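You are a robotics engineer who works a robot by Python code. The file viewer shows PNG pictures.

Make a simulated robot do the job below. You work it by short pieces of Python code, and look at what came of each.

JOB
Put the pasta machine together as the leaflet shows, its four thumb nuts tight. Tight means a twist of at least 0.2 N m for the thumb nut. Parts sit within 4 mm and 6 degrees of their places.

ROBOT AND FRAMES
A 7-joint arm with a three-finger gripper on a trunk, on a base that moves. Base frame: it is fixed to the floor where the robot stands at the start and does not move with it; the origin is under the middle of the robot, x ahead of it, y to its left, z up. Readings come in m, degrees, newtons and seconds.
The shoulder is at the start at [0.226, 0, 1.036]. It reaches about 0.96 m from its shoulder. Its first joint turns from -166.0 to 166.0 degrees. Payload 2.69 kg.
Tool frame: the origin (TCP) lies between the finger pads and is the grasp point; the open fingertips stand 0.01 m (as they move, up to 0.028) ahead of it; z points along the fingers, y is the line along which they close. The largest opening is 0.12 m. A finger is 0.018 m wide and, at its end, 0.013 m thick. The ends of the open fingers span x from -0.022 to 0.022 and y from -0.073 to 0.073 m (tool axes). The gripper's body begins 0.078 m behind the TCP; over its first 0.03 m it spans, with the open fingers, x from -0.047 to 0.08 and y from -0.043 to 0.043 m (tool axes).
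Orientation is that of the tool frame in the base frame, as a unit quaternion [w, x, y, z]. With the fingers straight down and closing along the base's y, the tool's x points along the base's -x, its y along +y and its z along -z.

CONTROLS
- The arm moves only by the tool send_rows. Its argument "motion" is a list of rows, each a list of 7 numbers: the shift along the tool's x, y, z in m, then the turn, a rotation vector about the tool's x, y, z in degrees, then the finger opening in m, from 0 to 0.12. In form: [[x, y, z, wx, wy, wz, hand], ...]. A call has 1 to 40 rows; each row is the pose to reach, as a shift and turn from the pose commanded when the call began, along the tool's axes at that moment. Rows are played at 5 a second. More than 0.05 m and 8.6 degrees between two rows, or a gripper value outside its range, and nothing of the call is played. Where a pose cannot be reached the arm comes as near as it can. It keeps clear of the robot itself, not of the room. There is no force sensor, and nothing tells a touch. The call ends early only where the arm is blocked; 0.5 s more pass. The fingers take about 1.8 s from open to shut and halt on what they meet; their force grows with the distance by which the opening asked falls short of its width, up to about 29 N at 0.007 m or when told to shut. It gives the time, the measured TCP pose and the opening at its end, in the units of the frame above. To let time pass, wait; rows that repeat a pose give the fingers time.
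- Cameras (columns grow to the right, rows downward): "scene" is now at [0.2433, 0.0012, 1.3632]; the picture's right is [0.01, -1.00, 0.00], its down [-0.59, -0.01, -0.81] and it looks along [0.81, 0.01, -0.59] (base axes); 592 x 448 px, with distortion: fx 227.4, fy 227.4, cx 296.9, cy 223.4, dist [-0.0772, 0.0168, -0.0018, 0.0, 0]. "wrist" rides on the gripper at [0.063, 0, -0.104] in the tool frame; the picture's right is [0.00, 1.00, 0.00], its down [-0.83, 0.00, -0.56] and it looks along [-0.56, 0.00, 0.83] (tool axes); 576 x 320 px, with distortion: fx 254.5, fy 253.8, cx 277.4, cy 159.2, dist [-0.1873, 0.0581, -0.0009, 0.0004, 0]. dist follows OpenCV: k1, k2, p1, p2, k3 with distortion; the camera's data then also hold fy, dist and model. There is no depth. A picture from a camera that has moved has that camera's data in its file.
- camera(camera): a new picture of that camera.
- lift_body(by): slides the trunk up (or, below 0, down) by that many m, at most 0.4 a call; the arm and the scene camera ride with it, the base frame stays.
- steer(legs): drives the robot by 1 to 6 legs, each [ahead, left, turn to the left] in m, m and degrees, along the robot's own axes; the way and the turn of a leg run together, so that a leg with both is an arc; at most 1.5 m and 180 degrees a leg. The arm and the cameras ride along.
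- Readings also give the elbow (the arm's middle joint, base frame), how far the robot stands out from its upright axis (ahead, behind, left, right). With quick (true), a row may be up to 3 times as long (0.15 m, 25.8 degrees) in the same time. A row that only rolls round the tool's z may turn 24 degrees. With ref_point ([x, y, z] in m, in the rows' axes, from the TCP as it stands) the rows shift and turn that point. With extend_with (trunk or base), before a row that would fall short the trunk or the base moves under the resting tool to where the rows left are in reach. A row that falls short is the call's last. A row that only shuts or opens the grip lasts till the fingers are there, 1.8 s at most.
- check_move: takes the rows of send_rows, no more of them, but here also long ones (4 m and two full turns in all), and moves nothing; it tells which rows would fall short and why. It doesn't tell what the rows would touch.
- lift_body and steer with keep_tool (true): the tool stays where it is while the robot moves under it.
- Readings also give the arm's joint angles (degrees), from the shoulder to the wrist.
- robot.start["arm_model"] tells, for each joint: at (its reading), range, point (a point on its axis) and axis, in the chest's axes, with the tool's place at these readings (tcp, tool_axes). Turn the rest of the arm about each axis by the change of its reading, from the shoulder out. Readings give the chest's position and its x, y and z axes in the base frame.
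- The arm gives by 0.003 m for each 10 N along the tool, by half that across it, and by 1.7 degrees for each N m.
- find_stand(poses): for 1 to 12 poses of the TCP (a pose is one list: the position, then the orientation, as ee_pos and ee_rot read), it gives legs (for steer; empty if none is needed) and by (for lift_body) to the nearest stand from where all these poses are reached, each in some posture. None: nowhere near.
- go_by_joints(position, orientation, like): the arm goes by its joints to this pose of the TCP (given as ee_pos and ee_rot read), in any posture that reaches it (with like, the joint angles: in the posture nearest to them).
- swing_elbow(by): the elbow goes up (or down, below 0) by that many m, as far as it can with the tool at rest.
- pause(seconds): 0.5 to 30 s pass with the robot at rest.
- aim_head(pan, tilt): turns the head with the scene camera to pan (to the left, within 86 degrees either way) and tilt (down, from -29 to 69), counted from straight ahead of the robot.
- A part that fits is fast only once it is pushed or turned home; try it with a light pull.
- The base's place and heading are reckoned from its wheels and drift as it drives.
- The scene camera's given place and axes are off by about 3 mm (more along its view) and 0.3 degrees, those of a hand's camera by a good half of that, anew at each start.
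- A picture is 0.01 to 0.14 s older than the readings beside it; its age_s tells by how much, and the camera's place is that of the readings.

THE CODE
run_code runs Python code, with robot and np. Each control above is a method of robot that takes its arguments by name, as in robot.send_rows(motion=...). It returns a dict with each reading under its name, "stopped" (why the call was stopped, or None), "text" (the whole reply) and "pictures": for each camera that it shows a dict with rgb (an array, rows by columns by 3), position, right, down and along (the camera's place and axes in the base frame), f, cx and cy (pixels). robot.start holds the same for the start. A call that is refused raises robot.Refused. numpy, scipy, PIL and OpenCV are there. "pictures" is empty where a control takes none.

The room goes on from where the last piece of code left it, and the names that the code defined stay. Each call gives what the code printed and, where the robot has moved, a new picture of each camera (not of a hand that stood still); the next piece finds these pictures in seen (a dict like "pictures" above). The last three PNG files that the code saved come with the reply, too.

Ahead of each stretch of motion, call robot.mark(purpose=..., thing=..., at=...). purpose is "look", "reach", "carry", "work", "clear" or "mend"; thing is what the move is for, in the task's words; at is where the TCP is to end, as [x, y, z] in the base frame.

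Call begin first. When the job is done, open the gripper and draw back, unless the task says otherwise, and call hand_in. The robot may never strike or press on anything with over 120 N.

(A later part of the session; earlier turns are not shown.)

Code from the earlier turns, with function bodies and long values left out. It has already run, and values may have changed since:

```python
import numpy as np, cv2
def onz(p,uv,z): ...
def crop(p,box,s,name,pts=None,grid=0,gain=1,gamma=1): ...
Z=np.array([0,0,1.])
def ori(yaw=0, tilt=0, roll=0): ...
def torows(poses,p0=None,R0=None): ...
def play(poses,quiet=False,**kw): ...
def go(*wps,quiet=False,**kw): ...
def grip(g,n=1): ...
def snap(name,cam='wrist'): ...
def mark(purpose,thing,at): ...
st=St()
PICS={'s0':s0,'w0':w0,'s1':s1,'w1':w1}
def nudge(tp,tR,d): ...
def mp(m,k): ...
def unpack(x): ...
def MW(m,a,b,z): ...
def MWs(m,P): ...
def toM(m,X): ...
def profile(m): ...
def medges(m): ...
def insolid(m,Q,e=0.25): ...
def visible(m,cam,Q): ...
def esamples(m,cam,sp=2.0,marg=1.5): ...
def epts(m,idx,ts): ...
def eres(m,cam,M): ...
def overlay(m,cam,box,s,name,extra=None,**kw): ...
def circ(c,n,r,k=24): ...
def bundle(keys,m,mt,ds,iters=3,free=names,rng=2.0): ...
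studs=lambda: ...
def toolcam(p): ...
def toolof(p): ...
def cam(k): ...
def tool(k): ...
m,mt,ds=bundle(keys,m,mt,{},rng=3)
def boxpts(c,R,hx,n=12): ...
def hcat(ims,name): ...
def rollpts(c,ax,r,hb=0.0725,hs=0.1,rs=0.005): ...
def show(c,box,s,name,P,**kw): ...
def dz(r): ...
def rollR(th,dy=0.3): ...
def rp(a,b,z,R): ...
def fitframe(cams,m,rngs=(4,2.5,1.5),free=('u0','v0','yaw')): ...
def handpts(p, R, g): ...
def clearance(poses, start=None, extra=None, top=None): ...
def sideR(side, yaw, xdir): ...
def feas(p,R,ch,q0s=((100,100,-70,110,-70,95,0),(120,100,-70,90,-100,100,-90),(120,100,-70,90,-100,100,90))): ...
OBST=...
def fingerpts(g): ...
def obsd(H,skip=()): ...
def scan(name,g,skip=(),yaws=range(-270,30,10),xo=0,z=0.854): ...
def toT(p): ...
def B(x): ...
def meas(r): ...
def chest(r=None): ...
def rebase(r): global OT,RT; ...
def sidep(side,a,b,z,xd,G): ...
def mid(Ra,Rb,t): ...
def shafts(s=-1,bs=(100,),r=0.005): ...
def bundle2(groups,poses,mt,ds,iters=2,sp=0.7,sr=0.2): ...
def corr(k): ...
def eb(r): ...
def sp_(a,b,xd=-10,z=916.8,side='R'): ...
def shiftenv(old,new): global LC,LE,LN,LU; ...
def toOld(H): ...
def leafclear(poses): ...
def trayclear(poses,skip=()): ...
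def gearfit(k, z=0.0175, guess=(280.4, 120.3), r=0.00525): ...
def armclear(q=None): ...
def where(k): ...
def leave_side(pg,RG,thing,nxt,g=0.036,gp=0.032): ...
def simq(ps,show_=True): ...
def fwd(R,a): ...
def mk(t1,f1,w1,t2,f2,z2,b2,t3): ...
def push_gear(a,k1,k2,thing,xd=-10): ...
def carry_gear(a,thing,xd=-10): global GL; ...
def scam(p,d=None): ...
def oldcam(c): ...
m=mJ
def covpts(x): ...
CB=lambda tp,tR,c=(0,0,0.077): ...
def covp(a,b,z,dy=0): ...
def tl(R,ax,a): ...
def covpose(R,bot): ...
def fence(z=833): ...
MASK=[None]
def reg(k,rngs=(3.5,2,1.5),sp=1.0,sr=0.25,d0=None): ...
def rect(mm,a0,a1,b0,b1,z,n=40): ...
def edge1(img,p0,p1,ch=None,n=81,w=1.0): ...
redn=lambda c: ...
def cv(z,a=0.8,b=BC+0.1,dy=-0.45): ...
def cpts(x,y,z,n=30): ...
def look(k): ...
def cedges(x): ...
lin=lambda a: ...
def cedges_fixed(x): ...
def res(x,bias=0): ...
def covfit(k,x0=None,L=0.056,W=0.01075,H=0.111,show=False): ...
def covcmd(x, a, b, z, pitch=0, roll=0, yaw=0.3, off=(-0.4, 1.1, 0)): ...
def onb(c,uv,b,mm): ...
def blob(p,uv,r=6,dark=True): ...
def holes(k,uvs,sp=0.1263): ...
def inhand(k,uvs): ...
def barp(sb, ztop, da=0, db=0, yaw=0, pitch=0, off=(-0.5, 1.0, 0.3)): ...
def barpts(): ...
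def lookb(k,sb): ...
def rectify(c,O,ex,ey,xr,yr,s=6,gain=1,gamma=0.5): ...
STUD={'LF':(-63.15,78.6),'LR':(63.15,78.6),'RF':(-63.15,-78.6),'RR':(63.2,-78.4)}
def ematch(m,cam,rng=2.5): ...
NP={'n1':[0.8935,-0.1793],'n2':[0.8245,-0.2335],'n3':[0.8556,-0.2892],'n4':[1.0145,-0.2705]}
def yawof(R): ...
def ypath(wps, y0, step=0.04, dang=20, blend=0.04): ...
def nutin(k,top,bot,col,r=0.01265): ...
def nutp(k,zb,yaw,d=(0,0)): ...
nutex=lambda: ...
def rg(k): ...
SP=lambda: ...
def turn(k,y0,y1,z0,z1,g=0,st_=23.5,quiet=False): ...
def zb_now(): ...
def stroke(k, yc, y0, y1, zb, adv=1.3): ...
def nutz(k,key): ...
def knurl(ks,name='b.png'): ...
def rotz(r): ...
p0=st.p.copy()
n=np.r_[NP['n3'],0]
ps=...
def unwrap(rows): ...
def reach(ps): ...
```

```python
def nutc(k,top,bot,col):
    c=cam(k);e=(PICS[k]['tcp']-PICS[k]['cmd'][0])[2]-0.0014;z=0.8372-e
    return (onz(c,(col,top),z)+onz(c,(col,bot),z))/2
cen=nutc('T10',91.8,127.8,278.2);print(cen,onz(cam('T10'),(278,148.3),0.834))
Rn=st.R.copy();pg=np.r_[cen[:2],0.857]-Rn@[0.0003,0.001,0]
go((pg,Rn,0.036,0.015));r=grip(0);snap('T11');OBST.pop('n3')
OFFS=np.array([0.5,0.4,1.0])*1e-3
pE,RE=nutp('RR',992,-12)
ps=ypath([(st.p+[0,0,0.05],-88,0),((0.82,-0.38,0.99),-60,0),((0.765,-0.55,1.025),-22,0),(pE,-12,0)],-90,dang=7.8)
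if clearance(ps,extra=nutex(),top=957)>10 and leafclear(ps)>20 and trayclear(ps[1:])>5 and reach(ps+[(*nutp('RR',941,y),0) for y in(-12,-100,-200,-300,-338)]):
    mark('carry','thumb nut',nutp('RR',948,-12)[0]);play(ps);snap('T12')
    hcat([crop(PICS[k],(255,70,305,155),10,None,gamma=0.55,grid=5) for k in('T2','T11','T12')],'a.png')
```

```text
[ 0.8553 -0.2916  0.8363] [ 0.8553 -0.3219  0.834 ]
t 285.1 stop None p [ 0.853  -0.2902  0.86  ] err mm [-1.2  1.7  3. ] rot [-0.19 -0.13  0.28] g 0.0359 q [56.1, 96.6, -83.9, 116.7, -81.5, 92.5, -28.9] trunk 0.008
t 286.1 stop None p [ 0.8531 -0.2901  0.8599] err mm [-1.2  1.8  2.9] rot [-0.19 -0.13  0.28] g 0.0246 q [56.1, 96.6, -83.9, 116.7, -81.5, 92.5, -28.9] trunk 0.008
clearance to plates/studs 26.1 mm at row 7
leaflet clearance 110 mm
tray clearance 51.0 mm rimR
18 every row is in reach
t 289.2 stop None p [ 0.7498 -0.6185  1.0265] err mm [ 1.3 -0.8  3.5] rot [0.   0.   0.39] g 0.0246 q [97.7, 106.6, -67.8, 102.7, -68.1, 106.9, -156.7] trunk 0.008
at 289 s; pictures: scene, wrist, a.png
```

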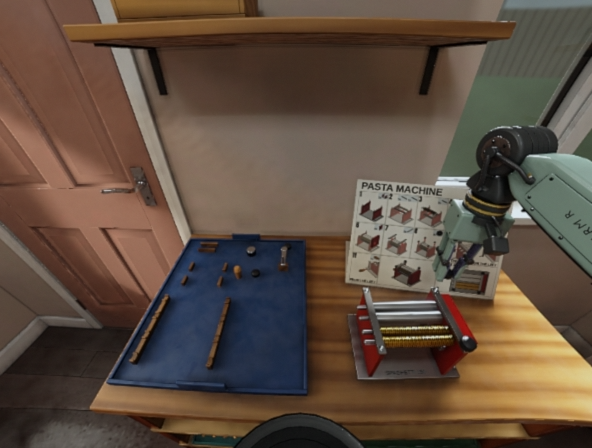

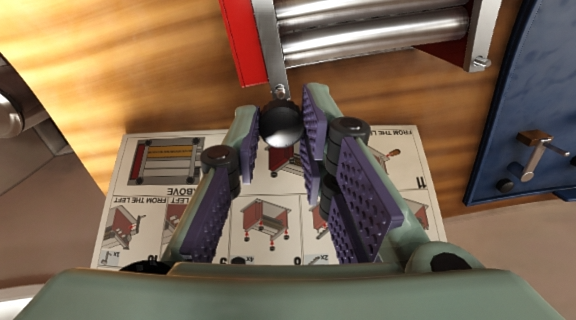

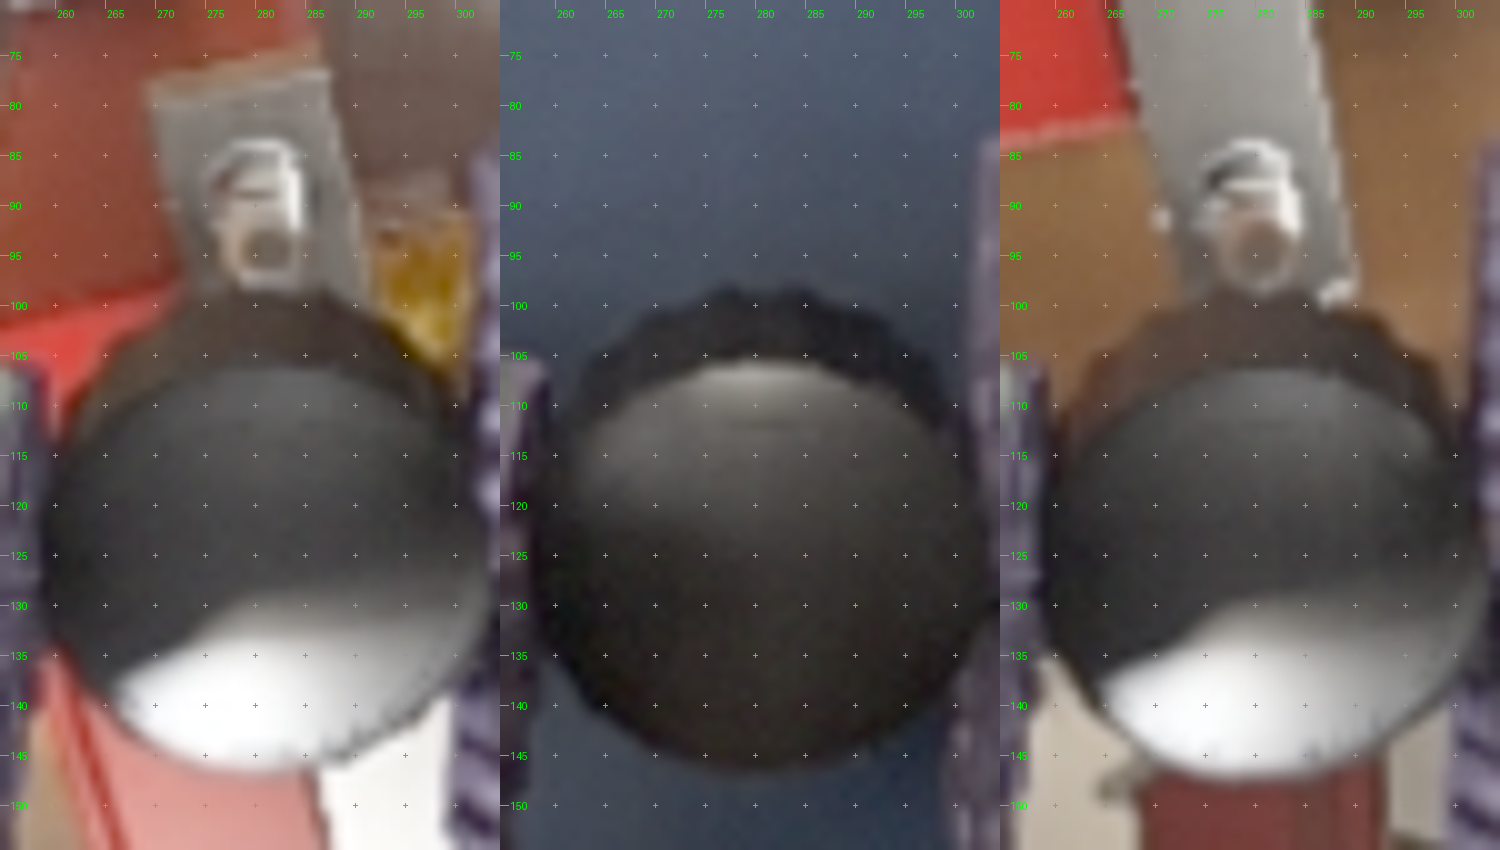

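```python
def studoff(k,key,uv):
    # where the stud's tip lies against the commanded frame
    e=(PICS[k]['tcp']-PICS[k]['cmd'][0])[2]-0.0013;ds[k]=np.array([0,0,e*1e3,0,0,0.])
    X=onz(cam(k),uv,0.9528);d=MW(m,*STUD[key],952.8)-X;print('offset mm',(d*1e3).round(2));return np.array([d[0],d[1],0.001])
o2=studoff('T2','RF',(281.3,94.5));OFFS=studoff('T12','RR',(280.5,94.7))
NB=np.array([0.0005,0.001,0.032])
r=go((*nutp('RR',957,-12),0,0.02),(*nutp('RR',945,-12),0,0.004),blend=0.002);print(zb_now())
if zb_now()<949.5:
    mark('work','thumb nut',nutp('RR',941,-12)[0])
    r=turn('RR',-12,-336,945,944.8);print(zb_now())
snap('T13');hcat([crop(PICS[k],(255,70,305,155),10,None,gamma=0.55,grid=5) for k in('T12','T13')],'a.png')
```

```text
offset mm [ 0.29 -0.13  0.  ]
offset mm [-0.15  0.13  0.  ]
t 290.5 stop None p [ 0.7492 -0.6172  0.9797] err mm [0.  0.3 3.7] rot [-0.14 -0.07  0.27] g 0.0246 q [98.4, 102.9, -71.3, 106.9, -72.0, 103.6, -155.4] trunk 0.008
946.4999999999999
t 293.8 stop None p [ 0.7484 -0.6175  0.9789] err mm [-1.3 -0.4  3.1] rot [-0.    0.23  0.25] g 0.0246 q [101.1, 112.2, -77.9, 106.8, -65.2, 94.5, 165.0] trunk 0.008
945.6999999999998
at 294 s; pictures: scene, wrist, a.png
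```

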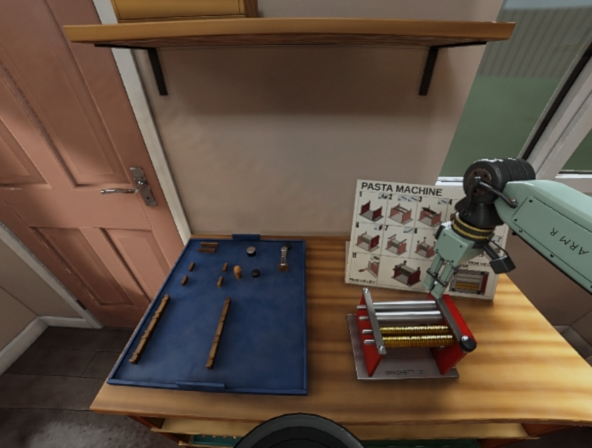

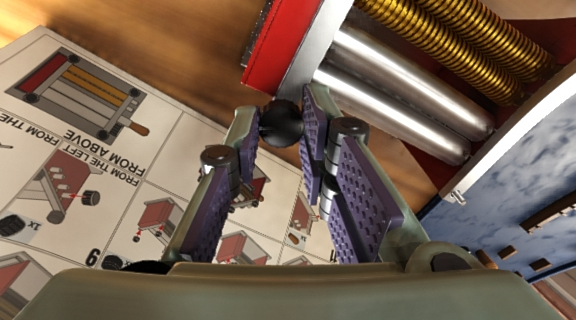

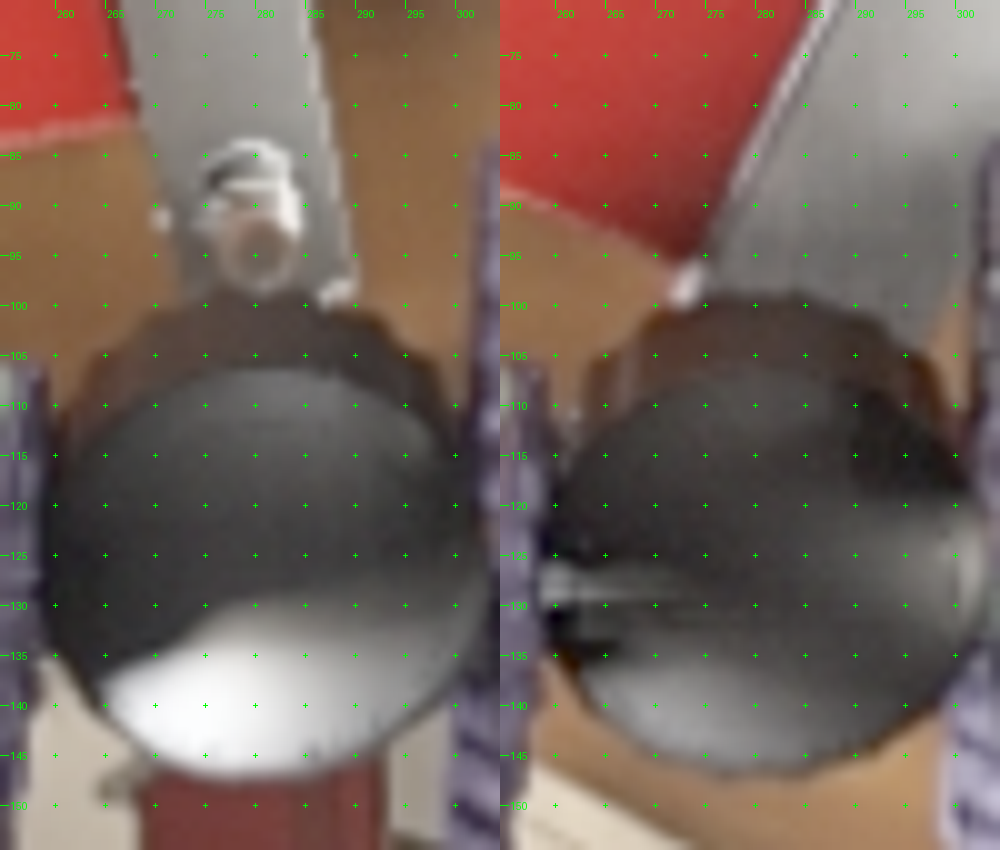

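```python
for i,z in enumerate((945.4,944.1,942.8)):
    r=stroke('RR',-336,-12,-336,z,adv=1.5);print(zb_now());snap('T1%d'%(4+i))
hcat([crop(PICS[k],(255,80,305,155),9,None,gamma=0.55,grid=5) for k in('T13','T14','T15','T16')],'a.png')
```

```text
t 301.2 stop None p [ 0.7495 -0.6179  0.9777] err mm [-0.2 -0.8  2.8] rot [-0.    0.23  0.1 ] g 0.024 q [101.2, 113.3, -78.6, 106.7, -64.4, 93.6, 164.6] trunk 0.008
944.4999999999999
t 309.1 stop None p [ 0.7498 -0.6173  0.9758] err mm [ 0.1 -0.2  2.2] rot [ 0.11  0.12 -0.01] g 0.0244 q [100.9, 111.8, -77.9, 106.9, -65.5, 94.7, 165.4] trunk 0.008
942.5999999999999
t 316.5 stop None p [ 0.7502 -0.6166  0.9744] err mm [0.4 0.5 2.1] rot [0.11 0.   0.25] g 0.0241 q [101.2, 112.8, -78.8, 107.0, -64.8, 93.5, 164.8] trunk 0.008
941.1999999999999
at 317 s; pictures: scene, wrist, a.png
```

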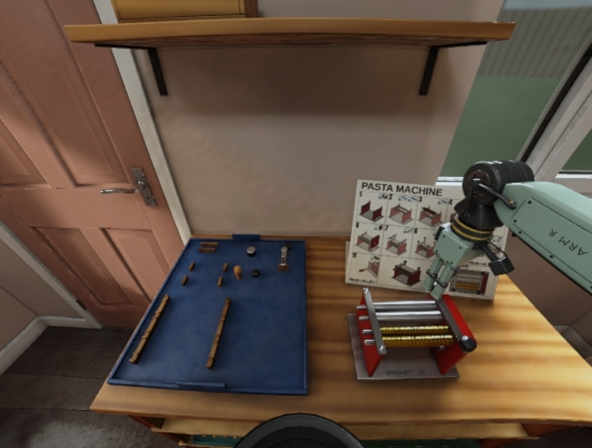

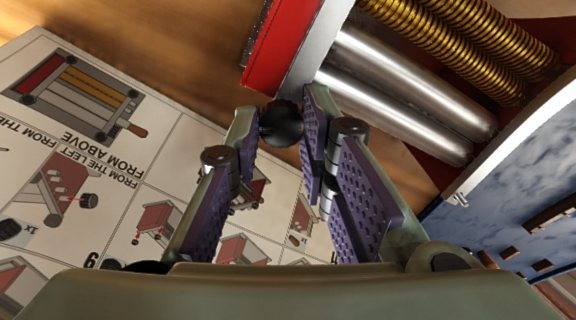

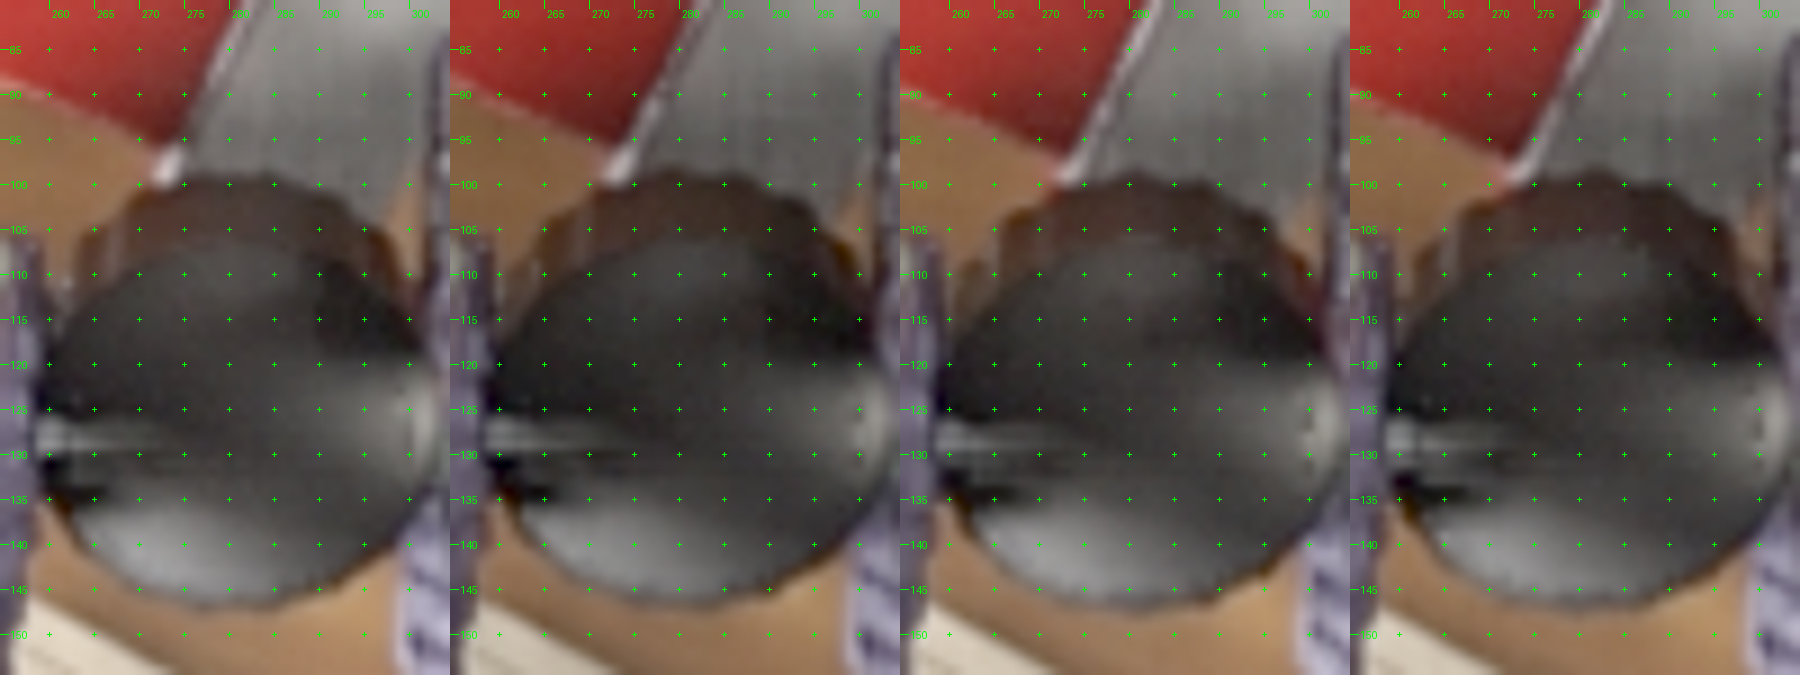

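```python
def finish(k,yc,y0,y1,z,tag):
    r=stroke(k,yc,y0,y1+14,z,adv=0.7);snap(tag+'0');o=[(round(rotz(r),2),r['gripper_width'])]
    for i,y in enumerate((y1+7,y1)):
        r=play([(*nutp(k,z-0.7,y),0)],quiet=True);snap(tag+str(i+1));o.append((round(rotz(r),2),r['gripper_width']))
    print(o,zb_now());knurl([tag+c_ for c_ in'012'])
finish('RR',-336,-12,-336,941.6,'X')
```

```text
t 324.0 stop None p [ 0.7506 -0.6177  0.9729] err mm [ 0.7 -0.8  1. ] rot [-0.11 -0.01  0.46] g 0.0241 q [101.2, 111.8, -78.1, 107.3, -65.7, 94.2, 151.1] trunk 0.008
[(np.float64(0.46), 0.0241), (np.float64(0.58), 0.0241), (np.float64(0.35), 0.0244)] 939.5999999999999
at 325 s; pictures: scene, wrist, b.png
```

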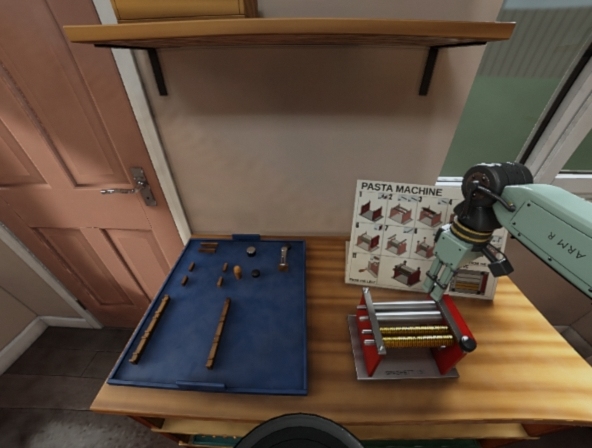

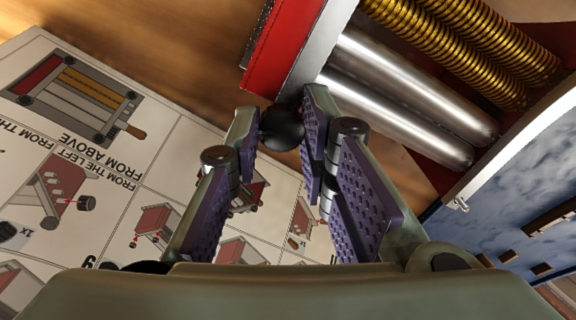

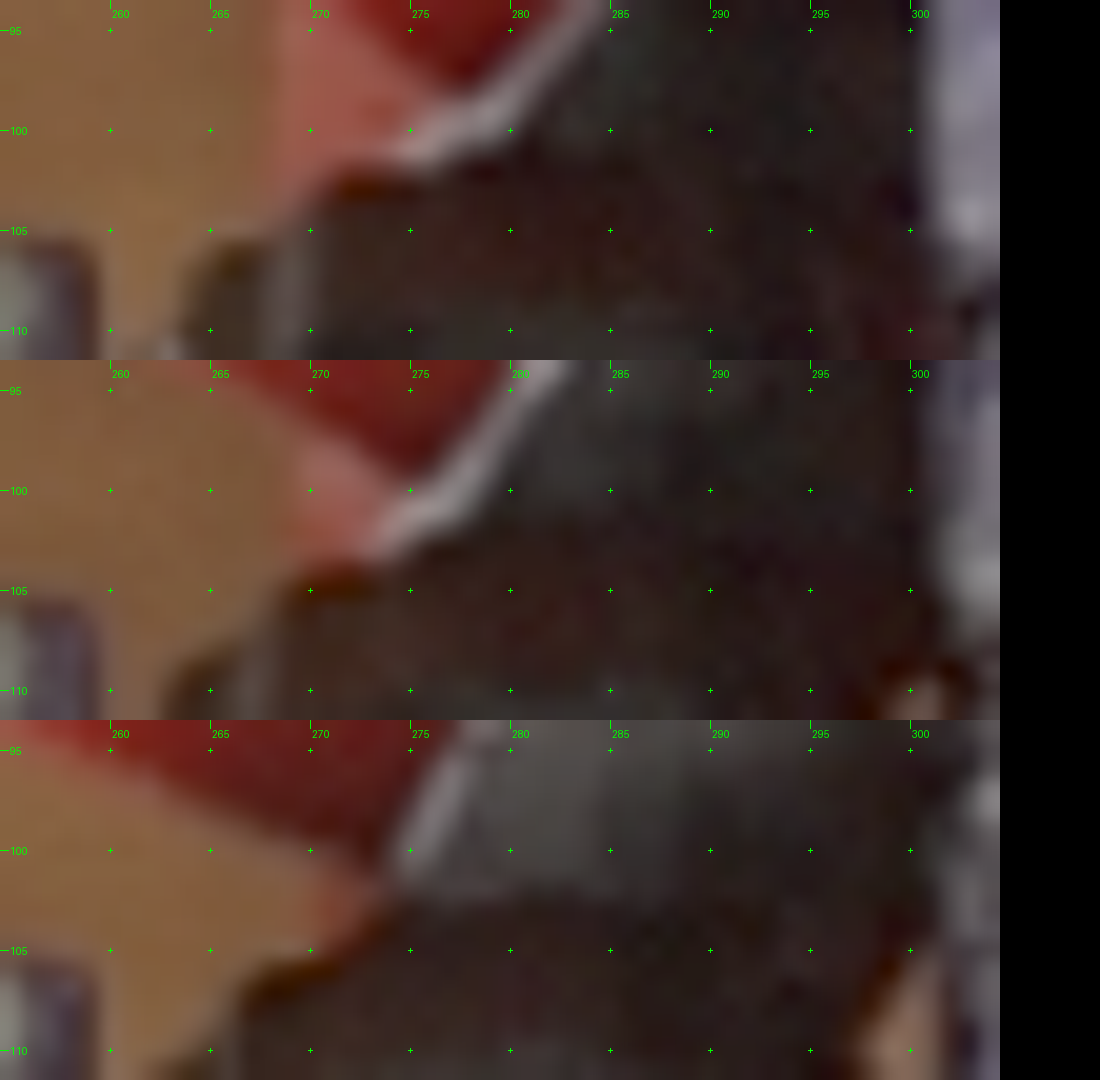

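```python
def snug(k,yc,z,tag,back=36):
    y=yc+back;r=stroke(k,yc,y,y-3,z,adv=0);snap(tag+'0');o=[(round(rotz(r),2),r['gripper_width'])]
    for i in range(2):
        r=play([(*nutp(k,z,y-3-9*i-3*j),0) for j in(1,2,3)],quiet=True);snap(tag+str(i+1));o.append((round(rotz(r),2),r['gripper_width']))
    print(o,zb_now());knurl([tag+c_ for c_ in'012']);return y-21
ye=snug('RR',-336,941.3,'Y')
```

```text
t 327.5 stop None p [ 0.7499 -0.6153  0.9749] err mm [-0.1  1.2  2.6] rot [ 0.4  -0.12  0.37] g 0.0244 q [100.0, 107.2, -75.0, 107.1, -68.6, 98.4, 133.8] trunk 0.008
[(np.float64(0.37), 0.0244), (np.float64(0.95), 0.0244), (np.float64(0.95), 0.0242)] 940.8999999999999
at 329 s; pictures: scene, wrist, b.png
```

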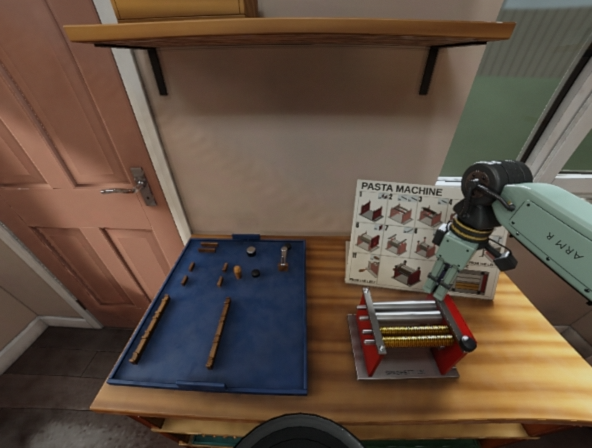

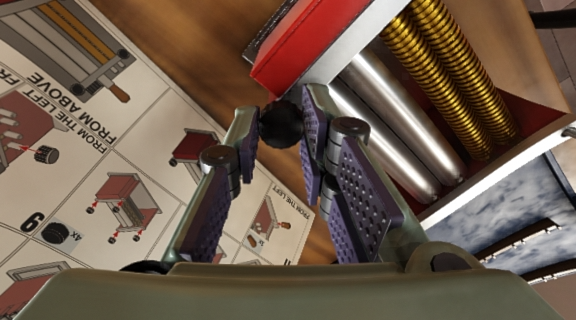

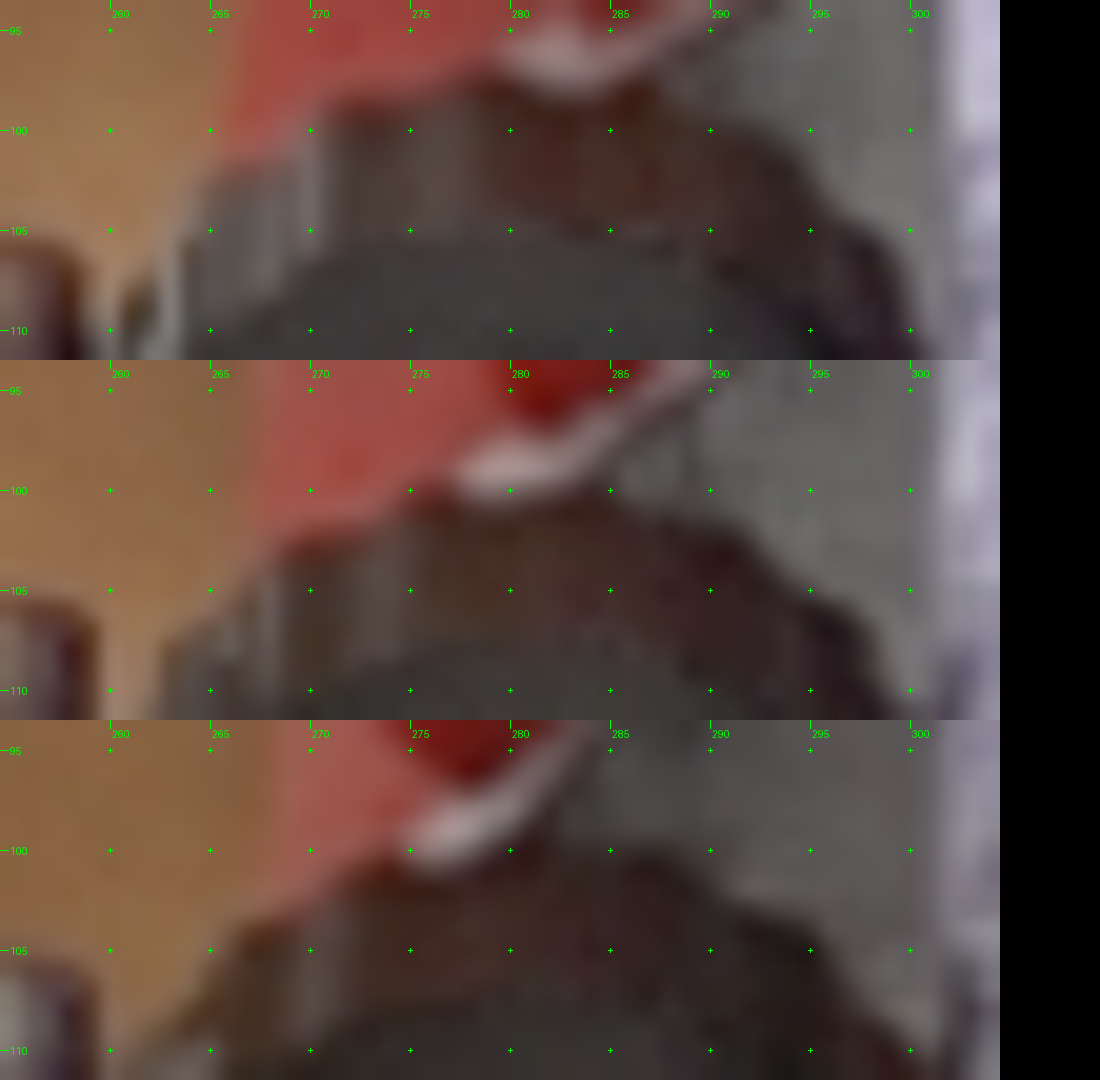

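```python
def fetch(name,yc,yn,via,tag,g=0.037):
    p0=st.p.copy();n=np.r_[NP[name],0]
    wp=[(p0+[0,0,0.042],yc+5,0.038,0.025)]+[(v,yc+(yn-yc)*t,0.038) for v,t in via]+[(n+[0,0,0.93],yn-4*np.sign(yn-yc),g),(n+[0,0,0.885],yn,g,0.025)]
    ps=ypath(wp,yc,dang=20,blend=0.03)
    if clearance(ps[3:],start=ps[2],top=957)>10 and leafclear(ps)>20 and trayclear(ps)>8 and reach(ps) and trayclear([(n+[0,0,0.857],ori(yn),g)],(name,))>2:
        mark('clear','thumb nut',p0+[0,0,0.04]);play([(p0,st.R,0.036)],quiet=True)
        mark('reach','thumb nut',n+[0,0,0.857]);play(ps,quick=True);snap(tag);crop(PICS[tag],(200,30,370,190),6,'a.png',grid=10,gamma=0.6)
fetch('n1',ye,-75,[((0.775,-0.50,1.02),0.35),((0.83,-0.33,1.0),0.75)],'T20')
```

```text
clearance to plates/studs 27.7 mm at row 5
leaflet clearance 115 mm
tray clearance 18.2 mm handleb
18 every row is in reach
tray clearance 18.2 mm handleb
t 333.9 stop None p [ 0.8931 -0.1766  0.8884] err mm [-0.4  2.7  3.4] rot [ 0.24 -0.1   0.37] g 0.0378 q [36.8, 97.3, -81.8, 104.0, -81.0, 96.0, -37.0] trunk 0.008
at 334 s; pictures: scene, wrist, a.png
```

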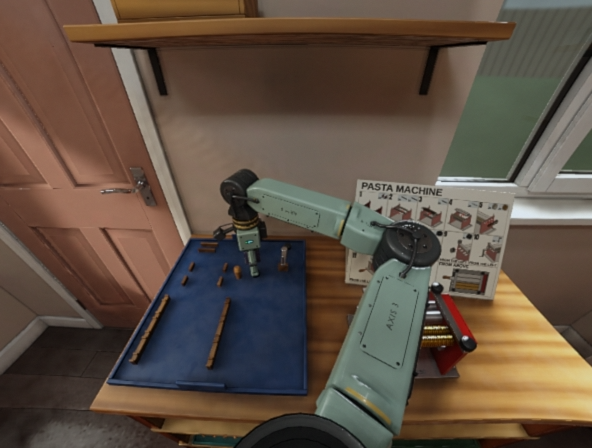

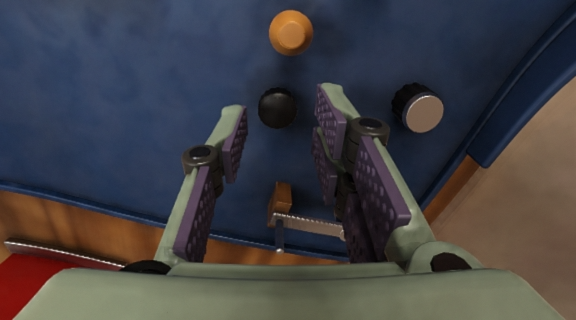

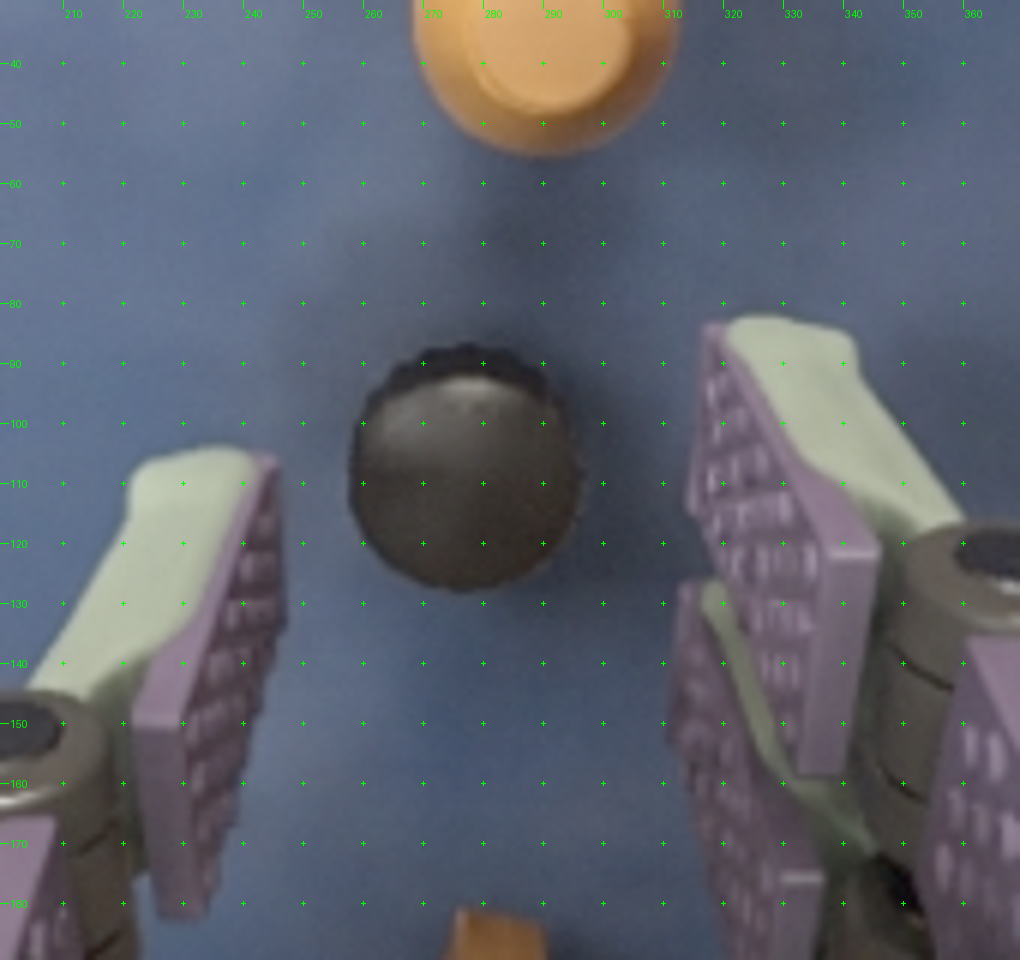

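```python
cen=nutc('T20',92.3,128.3,277.2);print(cen)
Rn=st.R.copy();pg=np.r_[cen[:2],0.857]-Rn@[0.0003,0.001,0]
OFFS=np.array([0.2,0.6,1.0])*1e-3
pE,RE=nutp('LF',992,16)
go((pg,Rn,0.036,0.015));r=grip(0);snap('T21');OBST.pop('n1')
ps=ypath([(st.p+[0,0,0.05],-73,0),((0.79,-0.27,0.975),-40,0),((0.66,-0.41,1.025),8,0),(pE,16,0)],-75,dang=7.8)
simq(ps)
if clearance(ps,extra=nutex(),top=957)>10 and leafclear(ps)>20 and trayclear(ps[1:])>5 and reach(ps+[(*nutp('LF',941,y),0) for y in(16,-100,-200,-308)]):
    mark('carry','thumb nut',nutp('LF',948,16)[0]);play(ps);snap('T22')
    hcat([crop(PICS[k],(255,70,305,155),10,None,gamma=0.55,grid=5) for k in('T12','T21','T22')],'a.png')
```

```text
[ 0.8934 -0.1827  0.8352]
t 334.8 stop None p [ 0.8913 -0.1827  0.8606] err mm [-1.2  0.6  3.6] rot [ 0.24 -0.1   0.37] g 0.036 q [37.8, 95.4, -84.2, 105.4, -83.3, 94.0, -37.1] trunk 0.008
t 335.8 stop None p [ 0.8912 -0.1825  0.8604] err mm [-1.3  0.7  3.4] rot [ 0.24 -0.1   0.37] g 0.0243 q [37.8, 95.4, -84.2, 105.4, -83.4, 94.0, -37.1] trunk 0.008
q min [  38.   93.  -82.  105.  -82.   96. -151.] max [100.  99. -46. 135. -52. 115. -38.] end [ 100.   95.  -46.  135.  -52.  115. -151.] elbow [ 0.38 -0.67  1.09] low 1.07
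clearance to plates/studs 34.0 mm at row 14
leaflet clearance 200 mm
tray clearance 27.0 mm handleb
19 every row is in reach
t 339.5 stop None p [ 0.6226 -0.459   1.0252] err mm [-1.6  0.6  2.2] rot [-0.12 -0.11  0.44] g 0.0243 q [106.4, 101.7, -48.3, 135.0, -50.6, 108.4, -156.6] trunk 0.008
at 339 s; pictures: scene, wrist, a.png
```

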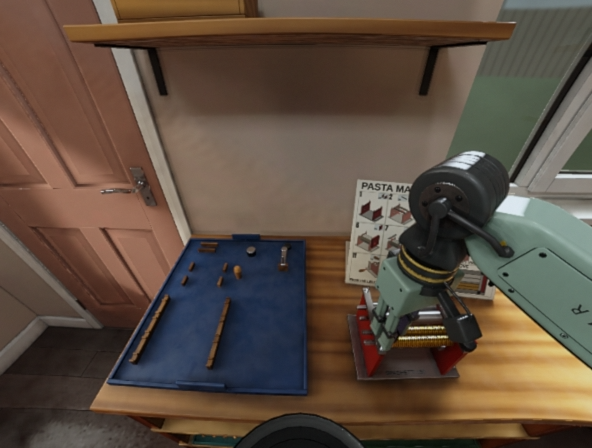

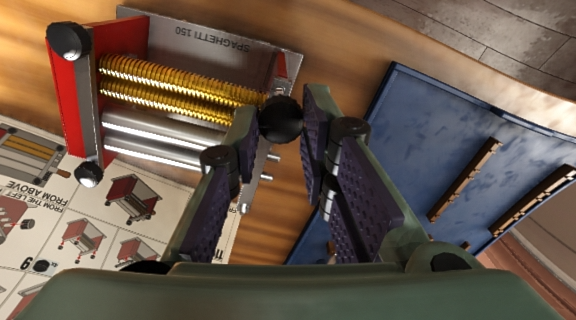

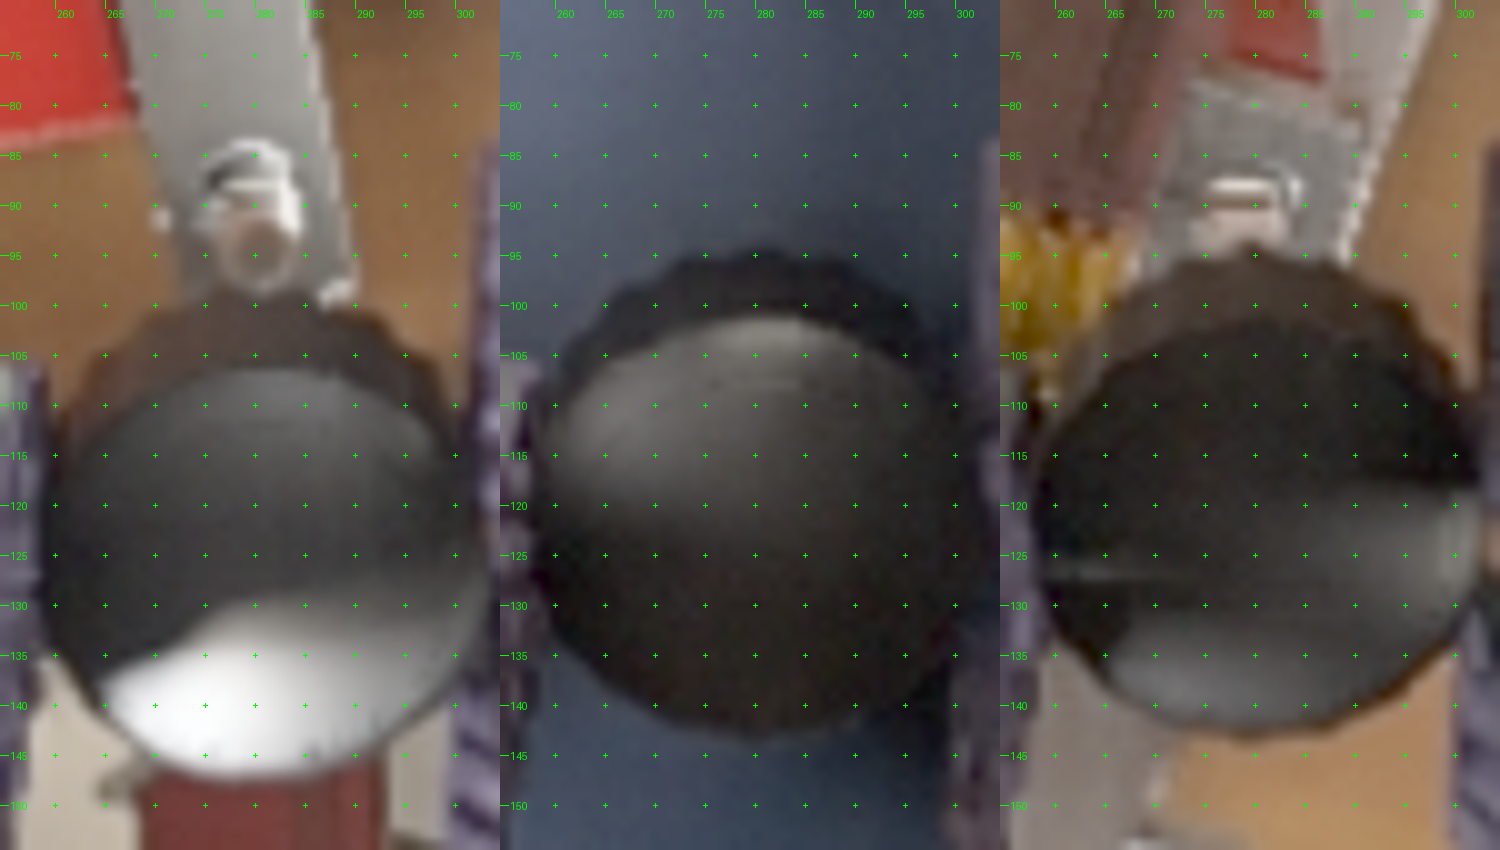

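```python
MASK[0]=lambda uv,c:((uv[:,1]>76)&(uv[:,0]>200))|(uv[:,0]<95)
d=rg('T22');c=cam('T22');tp,tR=tool('T22')
NB=np.array([0.003,0.0007,0.0325])
P=np.vstack([SP(),circ(tp+tR@(NB-[0.0008,0,0.0112]),Z,0.0128,40)])
overlay(m,c,(40,0,330,225),4.5,'a.png',extra=P,gamma=0.6);overlay(m,c,(255,45,305,155),10,'b.png',extra=P,gamma=0.6)
print(toM(m,tp+tR@NB))
```

```text
reg T22 [-0.89  1.47  1.21 -0.02 -0.29  0.21] 77 mad 0.16 ee-cmd [-1.6  0.6  2.2]
[-66.3872  78.4405 991.6994]
at 339 s; pictures: a.png, b.png
```

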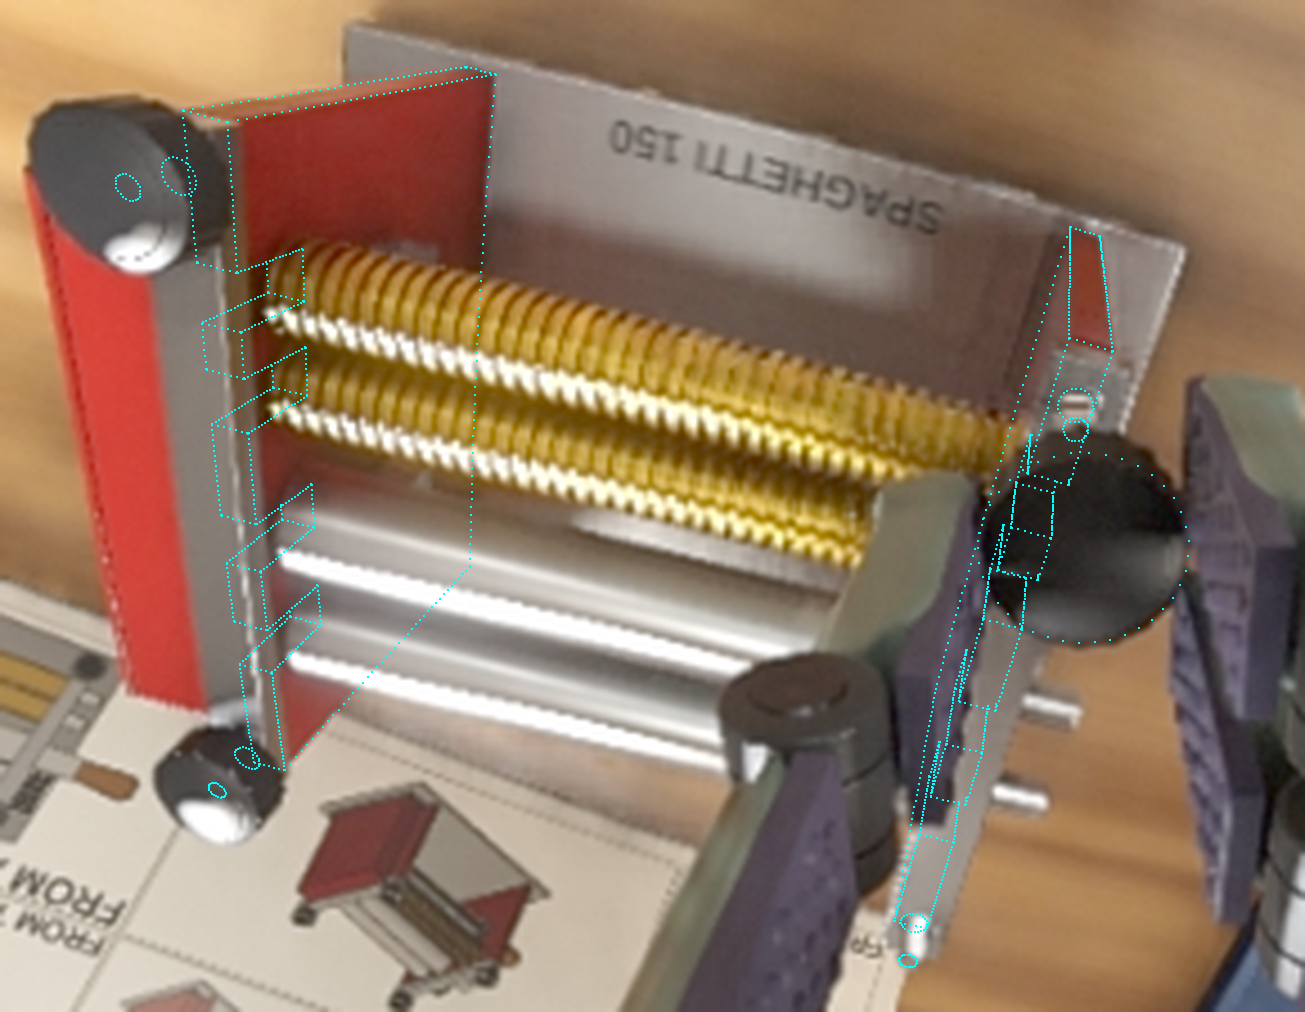

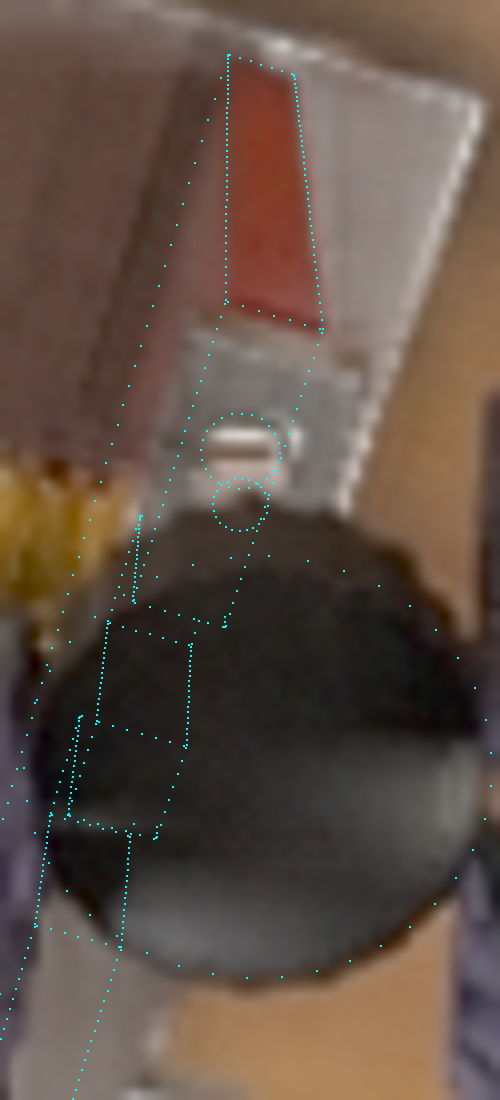

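```python
NB=np.array([0.0027,0.0007,0.0325])
OFFS=(tp+tR@NB)-(st.p+st.R@NB);print(OFFS*1e3)
r=go((*nutp('LF',957,16),0,0.02),(*nutp('LF',944.5,16),0,0.004),blend=0.002);print(zb_now());snap('T23')
if zb_now()<949.5:
    mark('work','thumb nut',nutp('LF',941,16)[0])
    r=turn('LF',16,-308,944.5,944.6);print(zb_now())
snap('T24');hcat([crop(PICS[k],(255,70,305,155),10,None,gamma=0.55,grid=5) for k in('T22','T23','T24')],'a.png')
```

```text
[-0.7182  1.4458  1.2008]
t 340.8 stop None p [ 0.6253 -0.4583  0.9801] err mm [-1.9  1.3  4.3] rot [ 0.11 -0.01  0.33] g 0.0243 q [106.7, 98.3, -54.0, 139.4, -56.0, 105.6, -156.2] trunk 0.008
946.3999999999999
t 344.0 stop None p [ 0.6252 -0.4584  0.9794] err mm [-1.3 -0.5  3.5] rot [0.08 0.14 0.48] g 0.0243 q [115.2, 110.3, -57.2, 139.7, -52.0, 93.7, 159.4] trunk 0.008
945.6999999999999
at 344 s; pictures: scene, wrist, a.png
```

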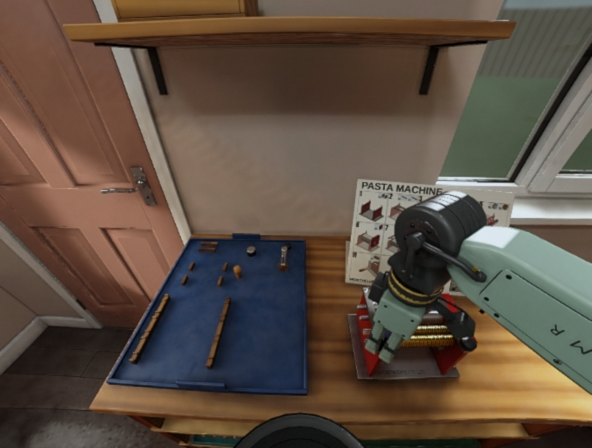

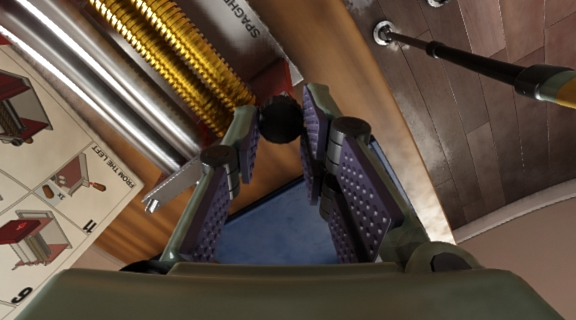

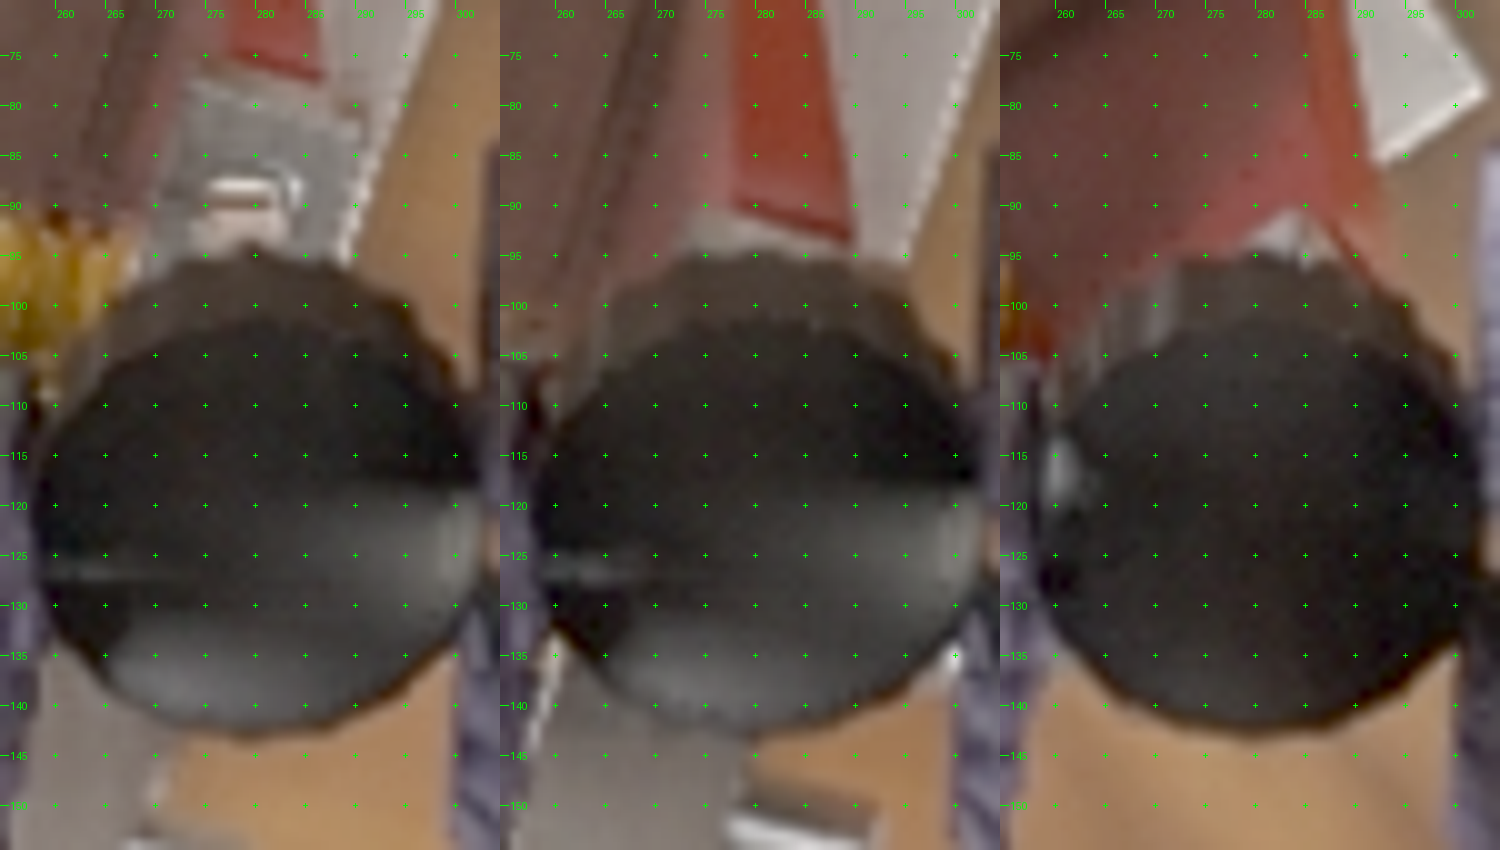

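```python
NB=np.array([0.0005,0.001,0.032])
for i,z in enumerate((945.6,944.2,942.9)):
    r=stroke('LF',-308,16,-308,z,adv=1.4);print(zb_now());snap('T2%d'%(5+i))
hcat([crop(PICS[k],(255,80,305,155),9,None,gamma=0.55,grid=5) for k in('T24','T25','T26','T27')],'a.png')
```

```text
t 352.0 stop None p [ 0.625  -0.459   0.9772] err mm [-0.5  0.9  2.2] rot [0.33 0.08 0.07] g 0.0243 q [114.9, 109.1, -57.5, 140.0, -52.8, 94.2, 160.2] trunk 0.008
943.9999999999999
t 359.5 stop None p [ 0.6245 -0.4589  0.977 ] err mm [-1.   1.   3.4] rot [ 0.5  -0.11  0.23] g 0.0243 q [115.6, 109.9, -57.9, 140.1, -52.6, 93.1, 159.3] trunk 0.008
943.7999999999998
t 367.0 stop None p [ 0.6245 -0.4589  0.9748] err mm [-1.   1.   2.5] rot [ 0.39 -0.14 -0.09] g 0.0243 q [115.3, 109.3, -58.1, 140.4, -53.2, 93.4, 160.0] trunk 0.008
941.5999999999999
at 367 s; pictures: scene, wrist, a.png
```

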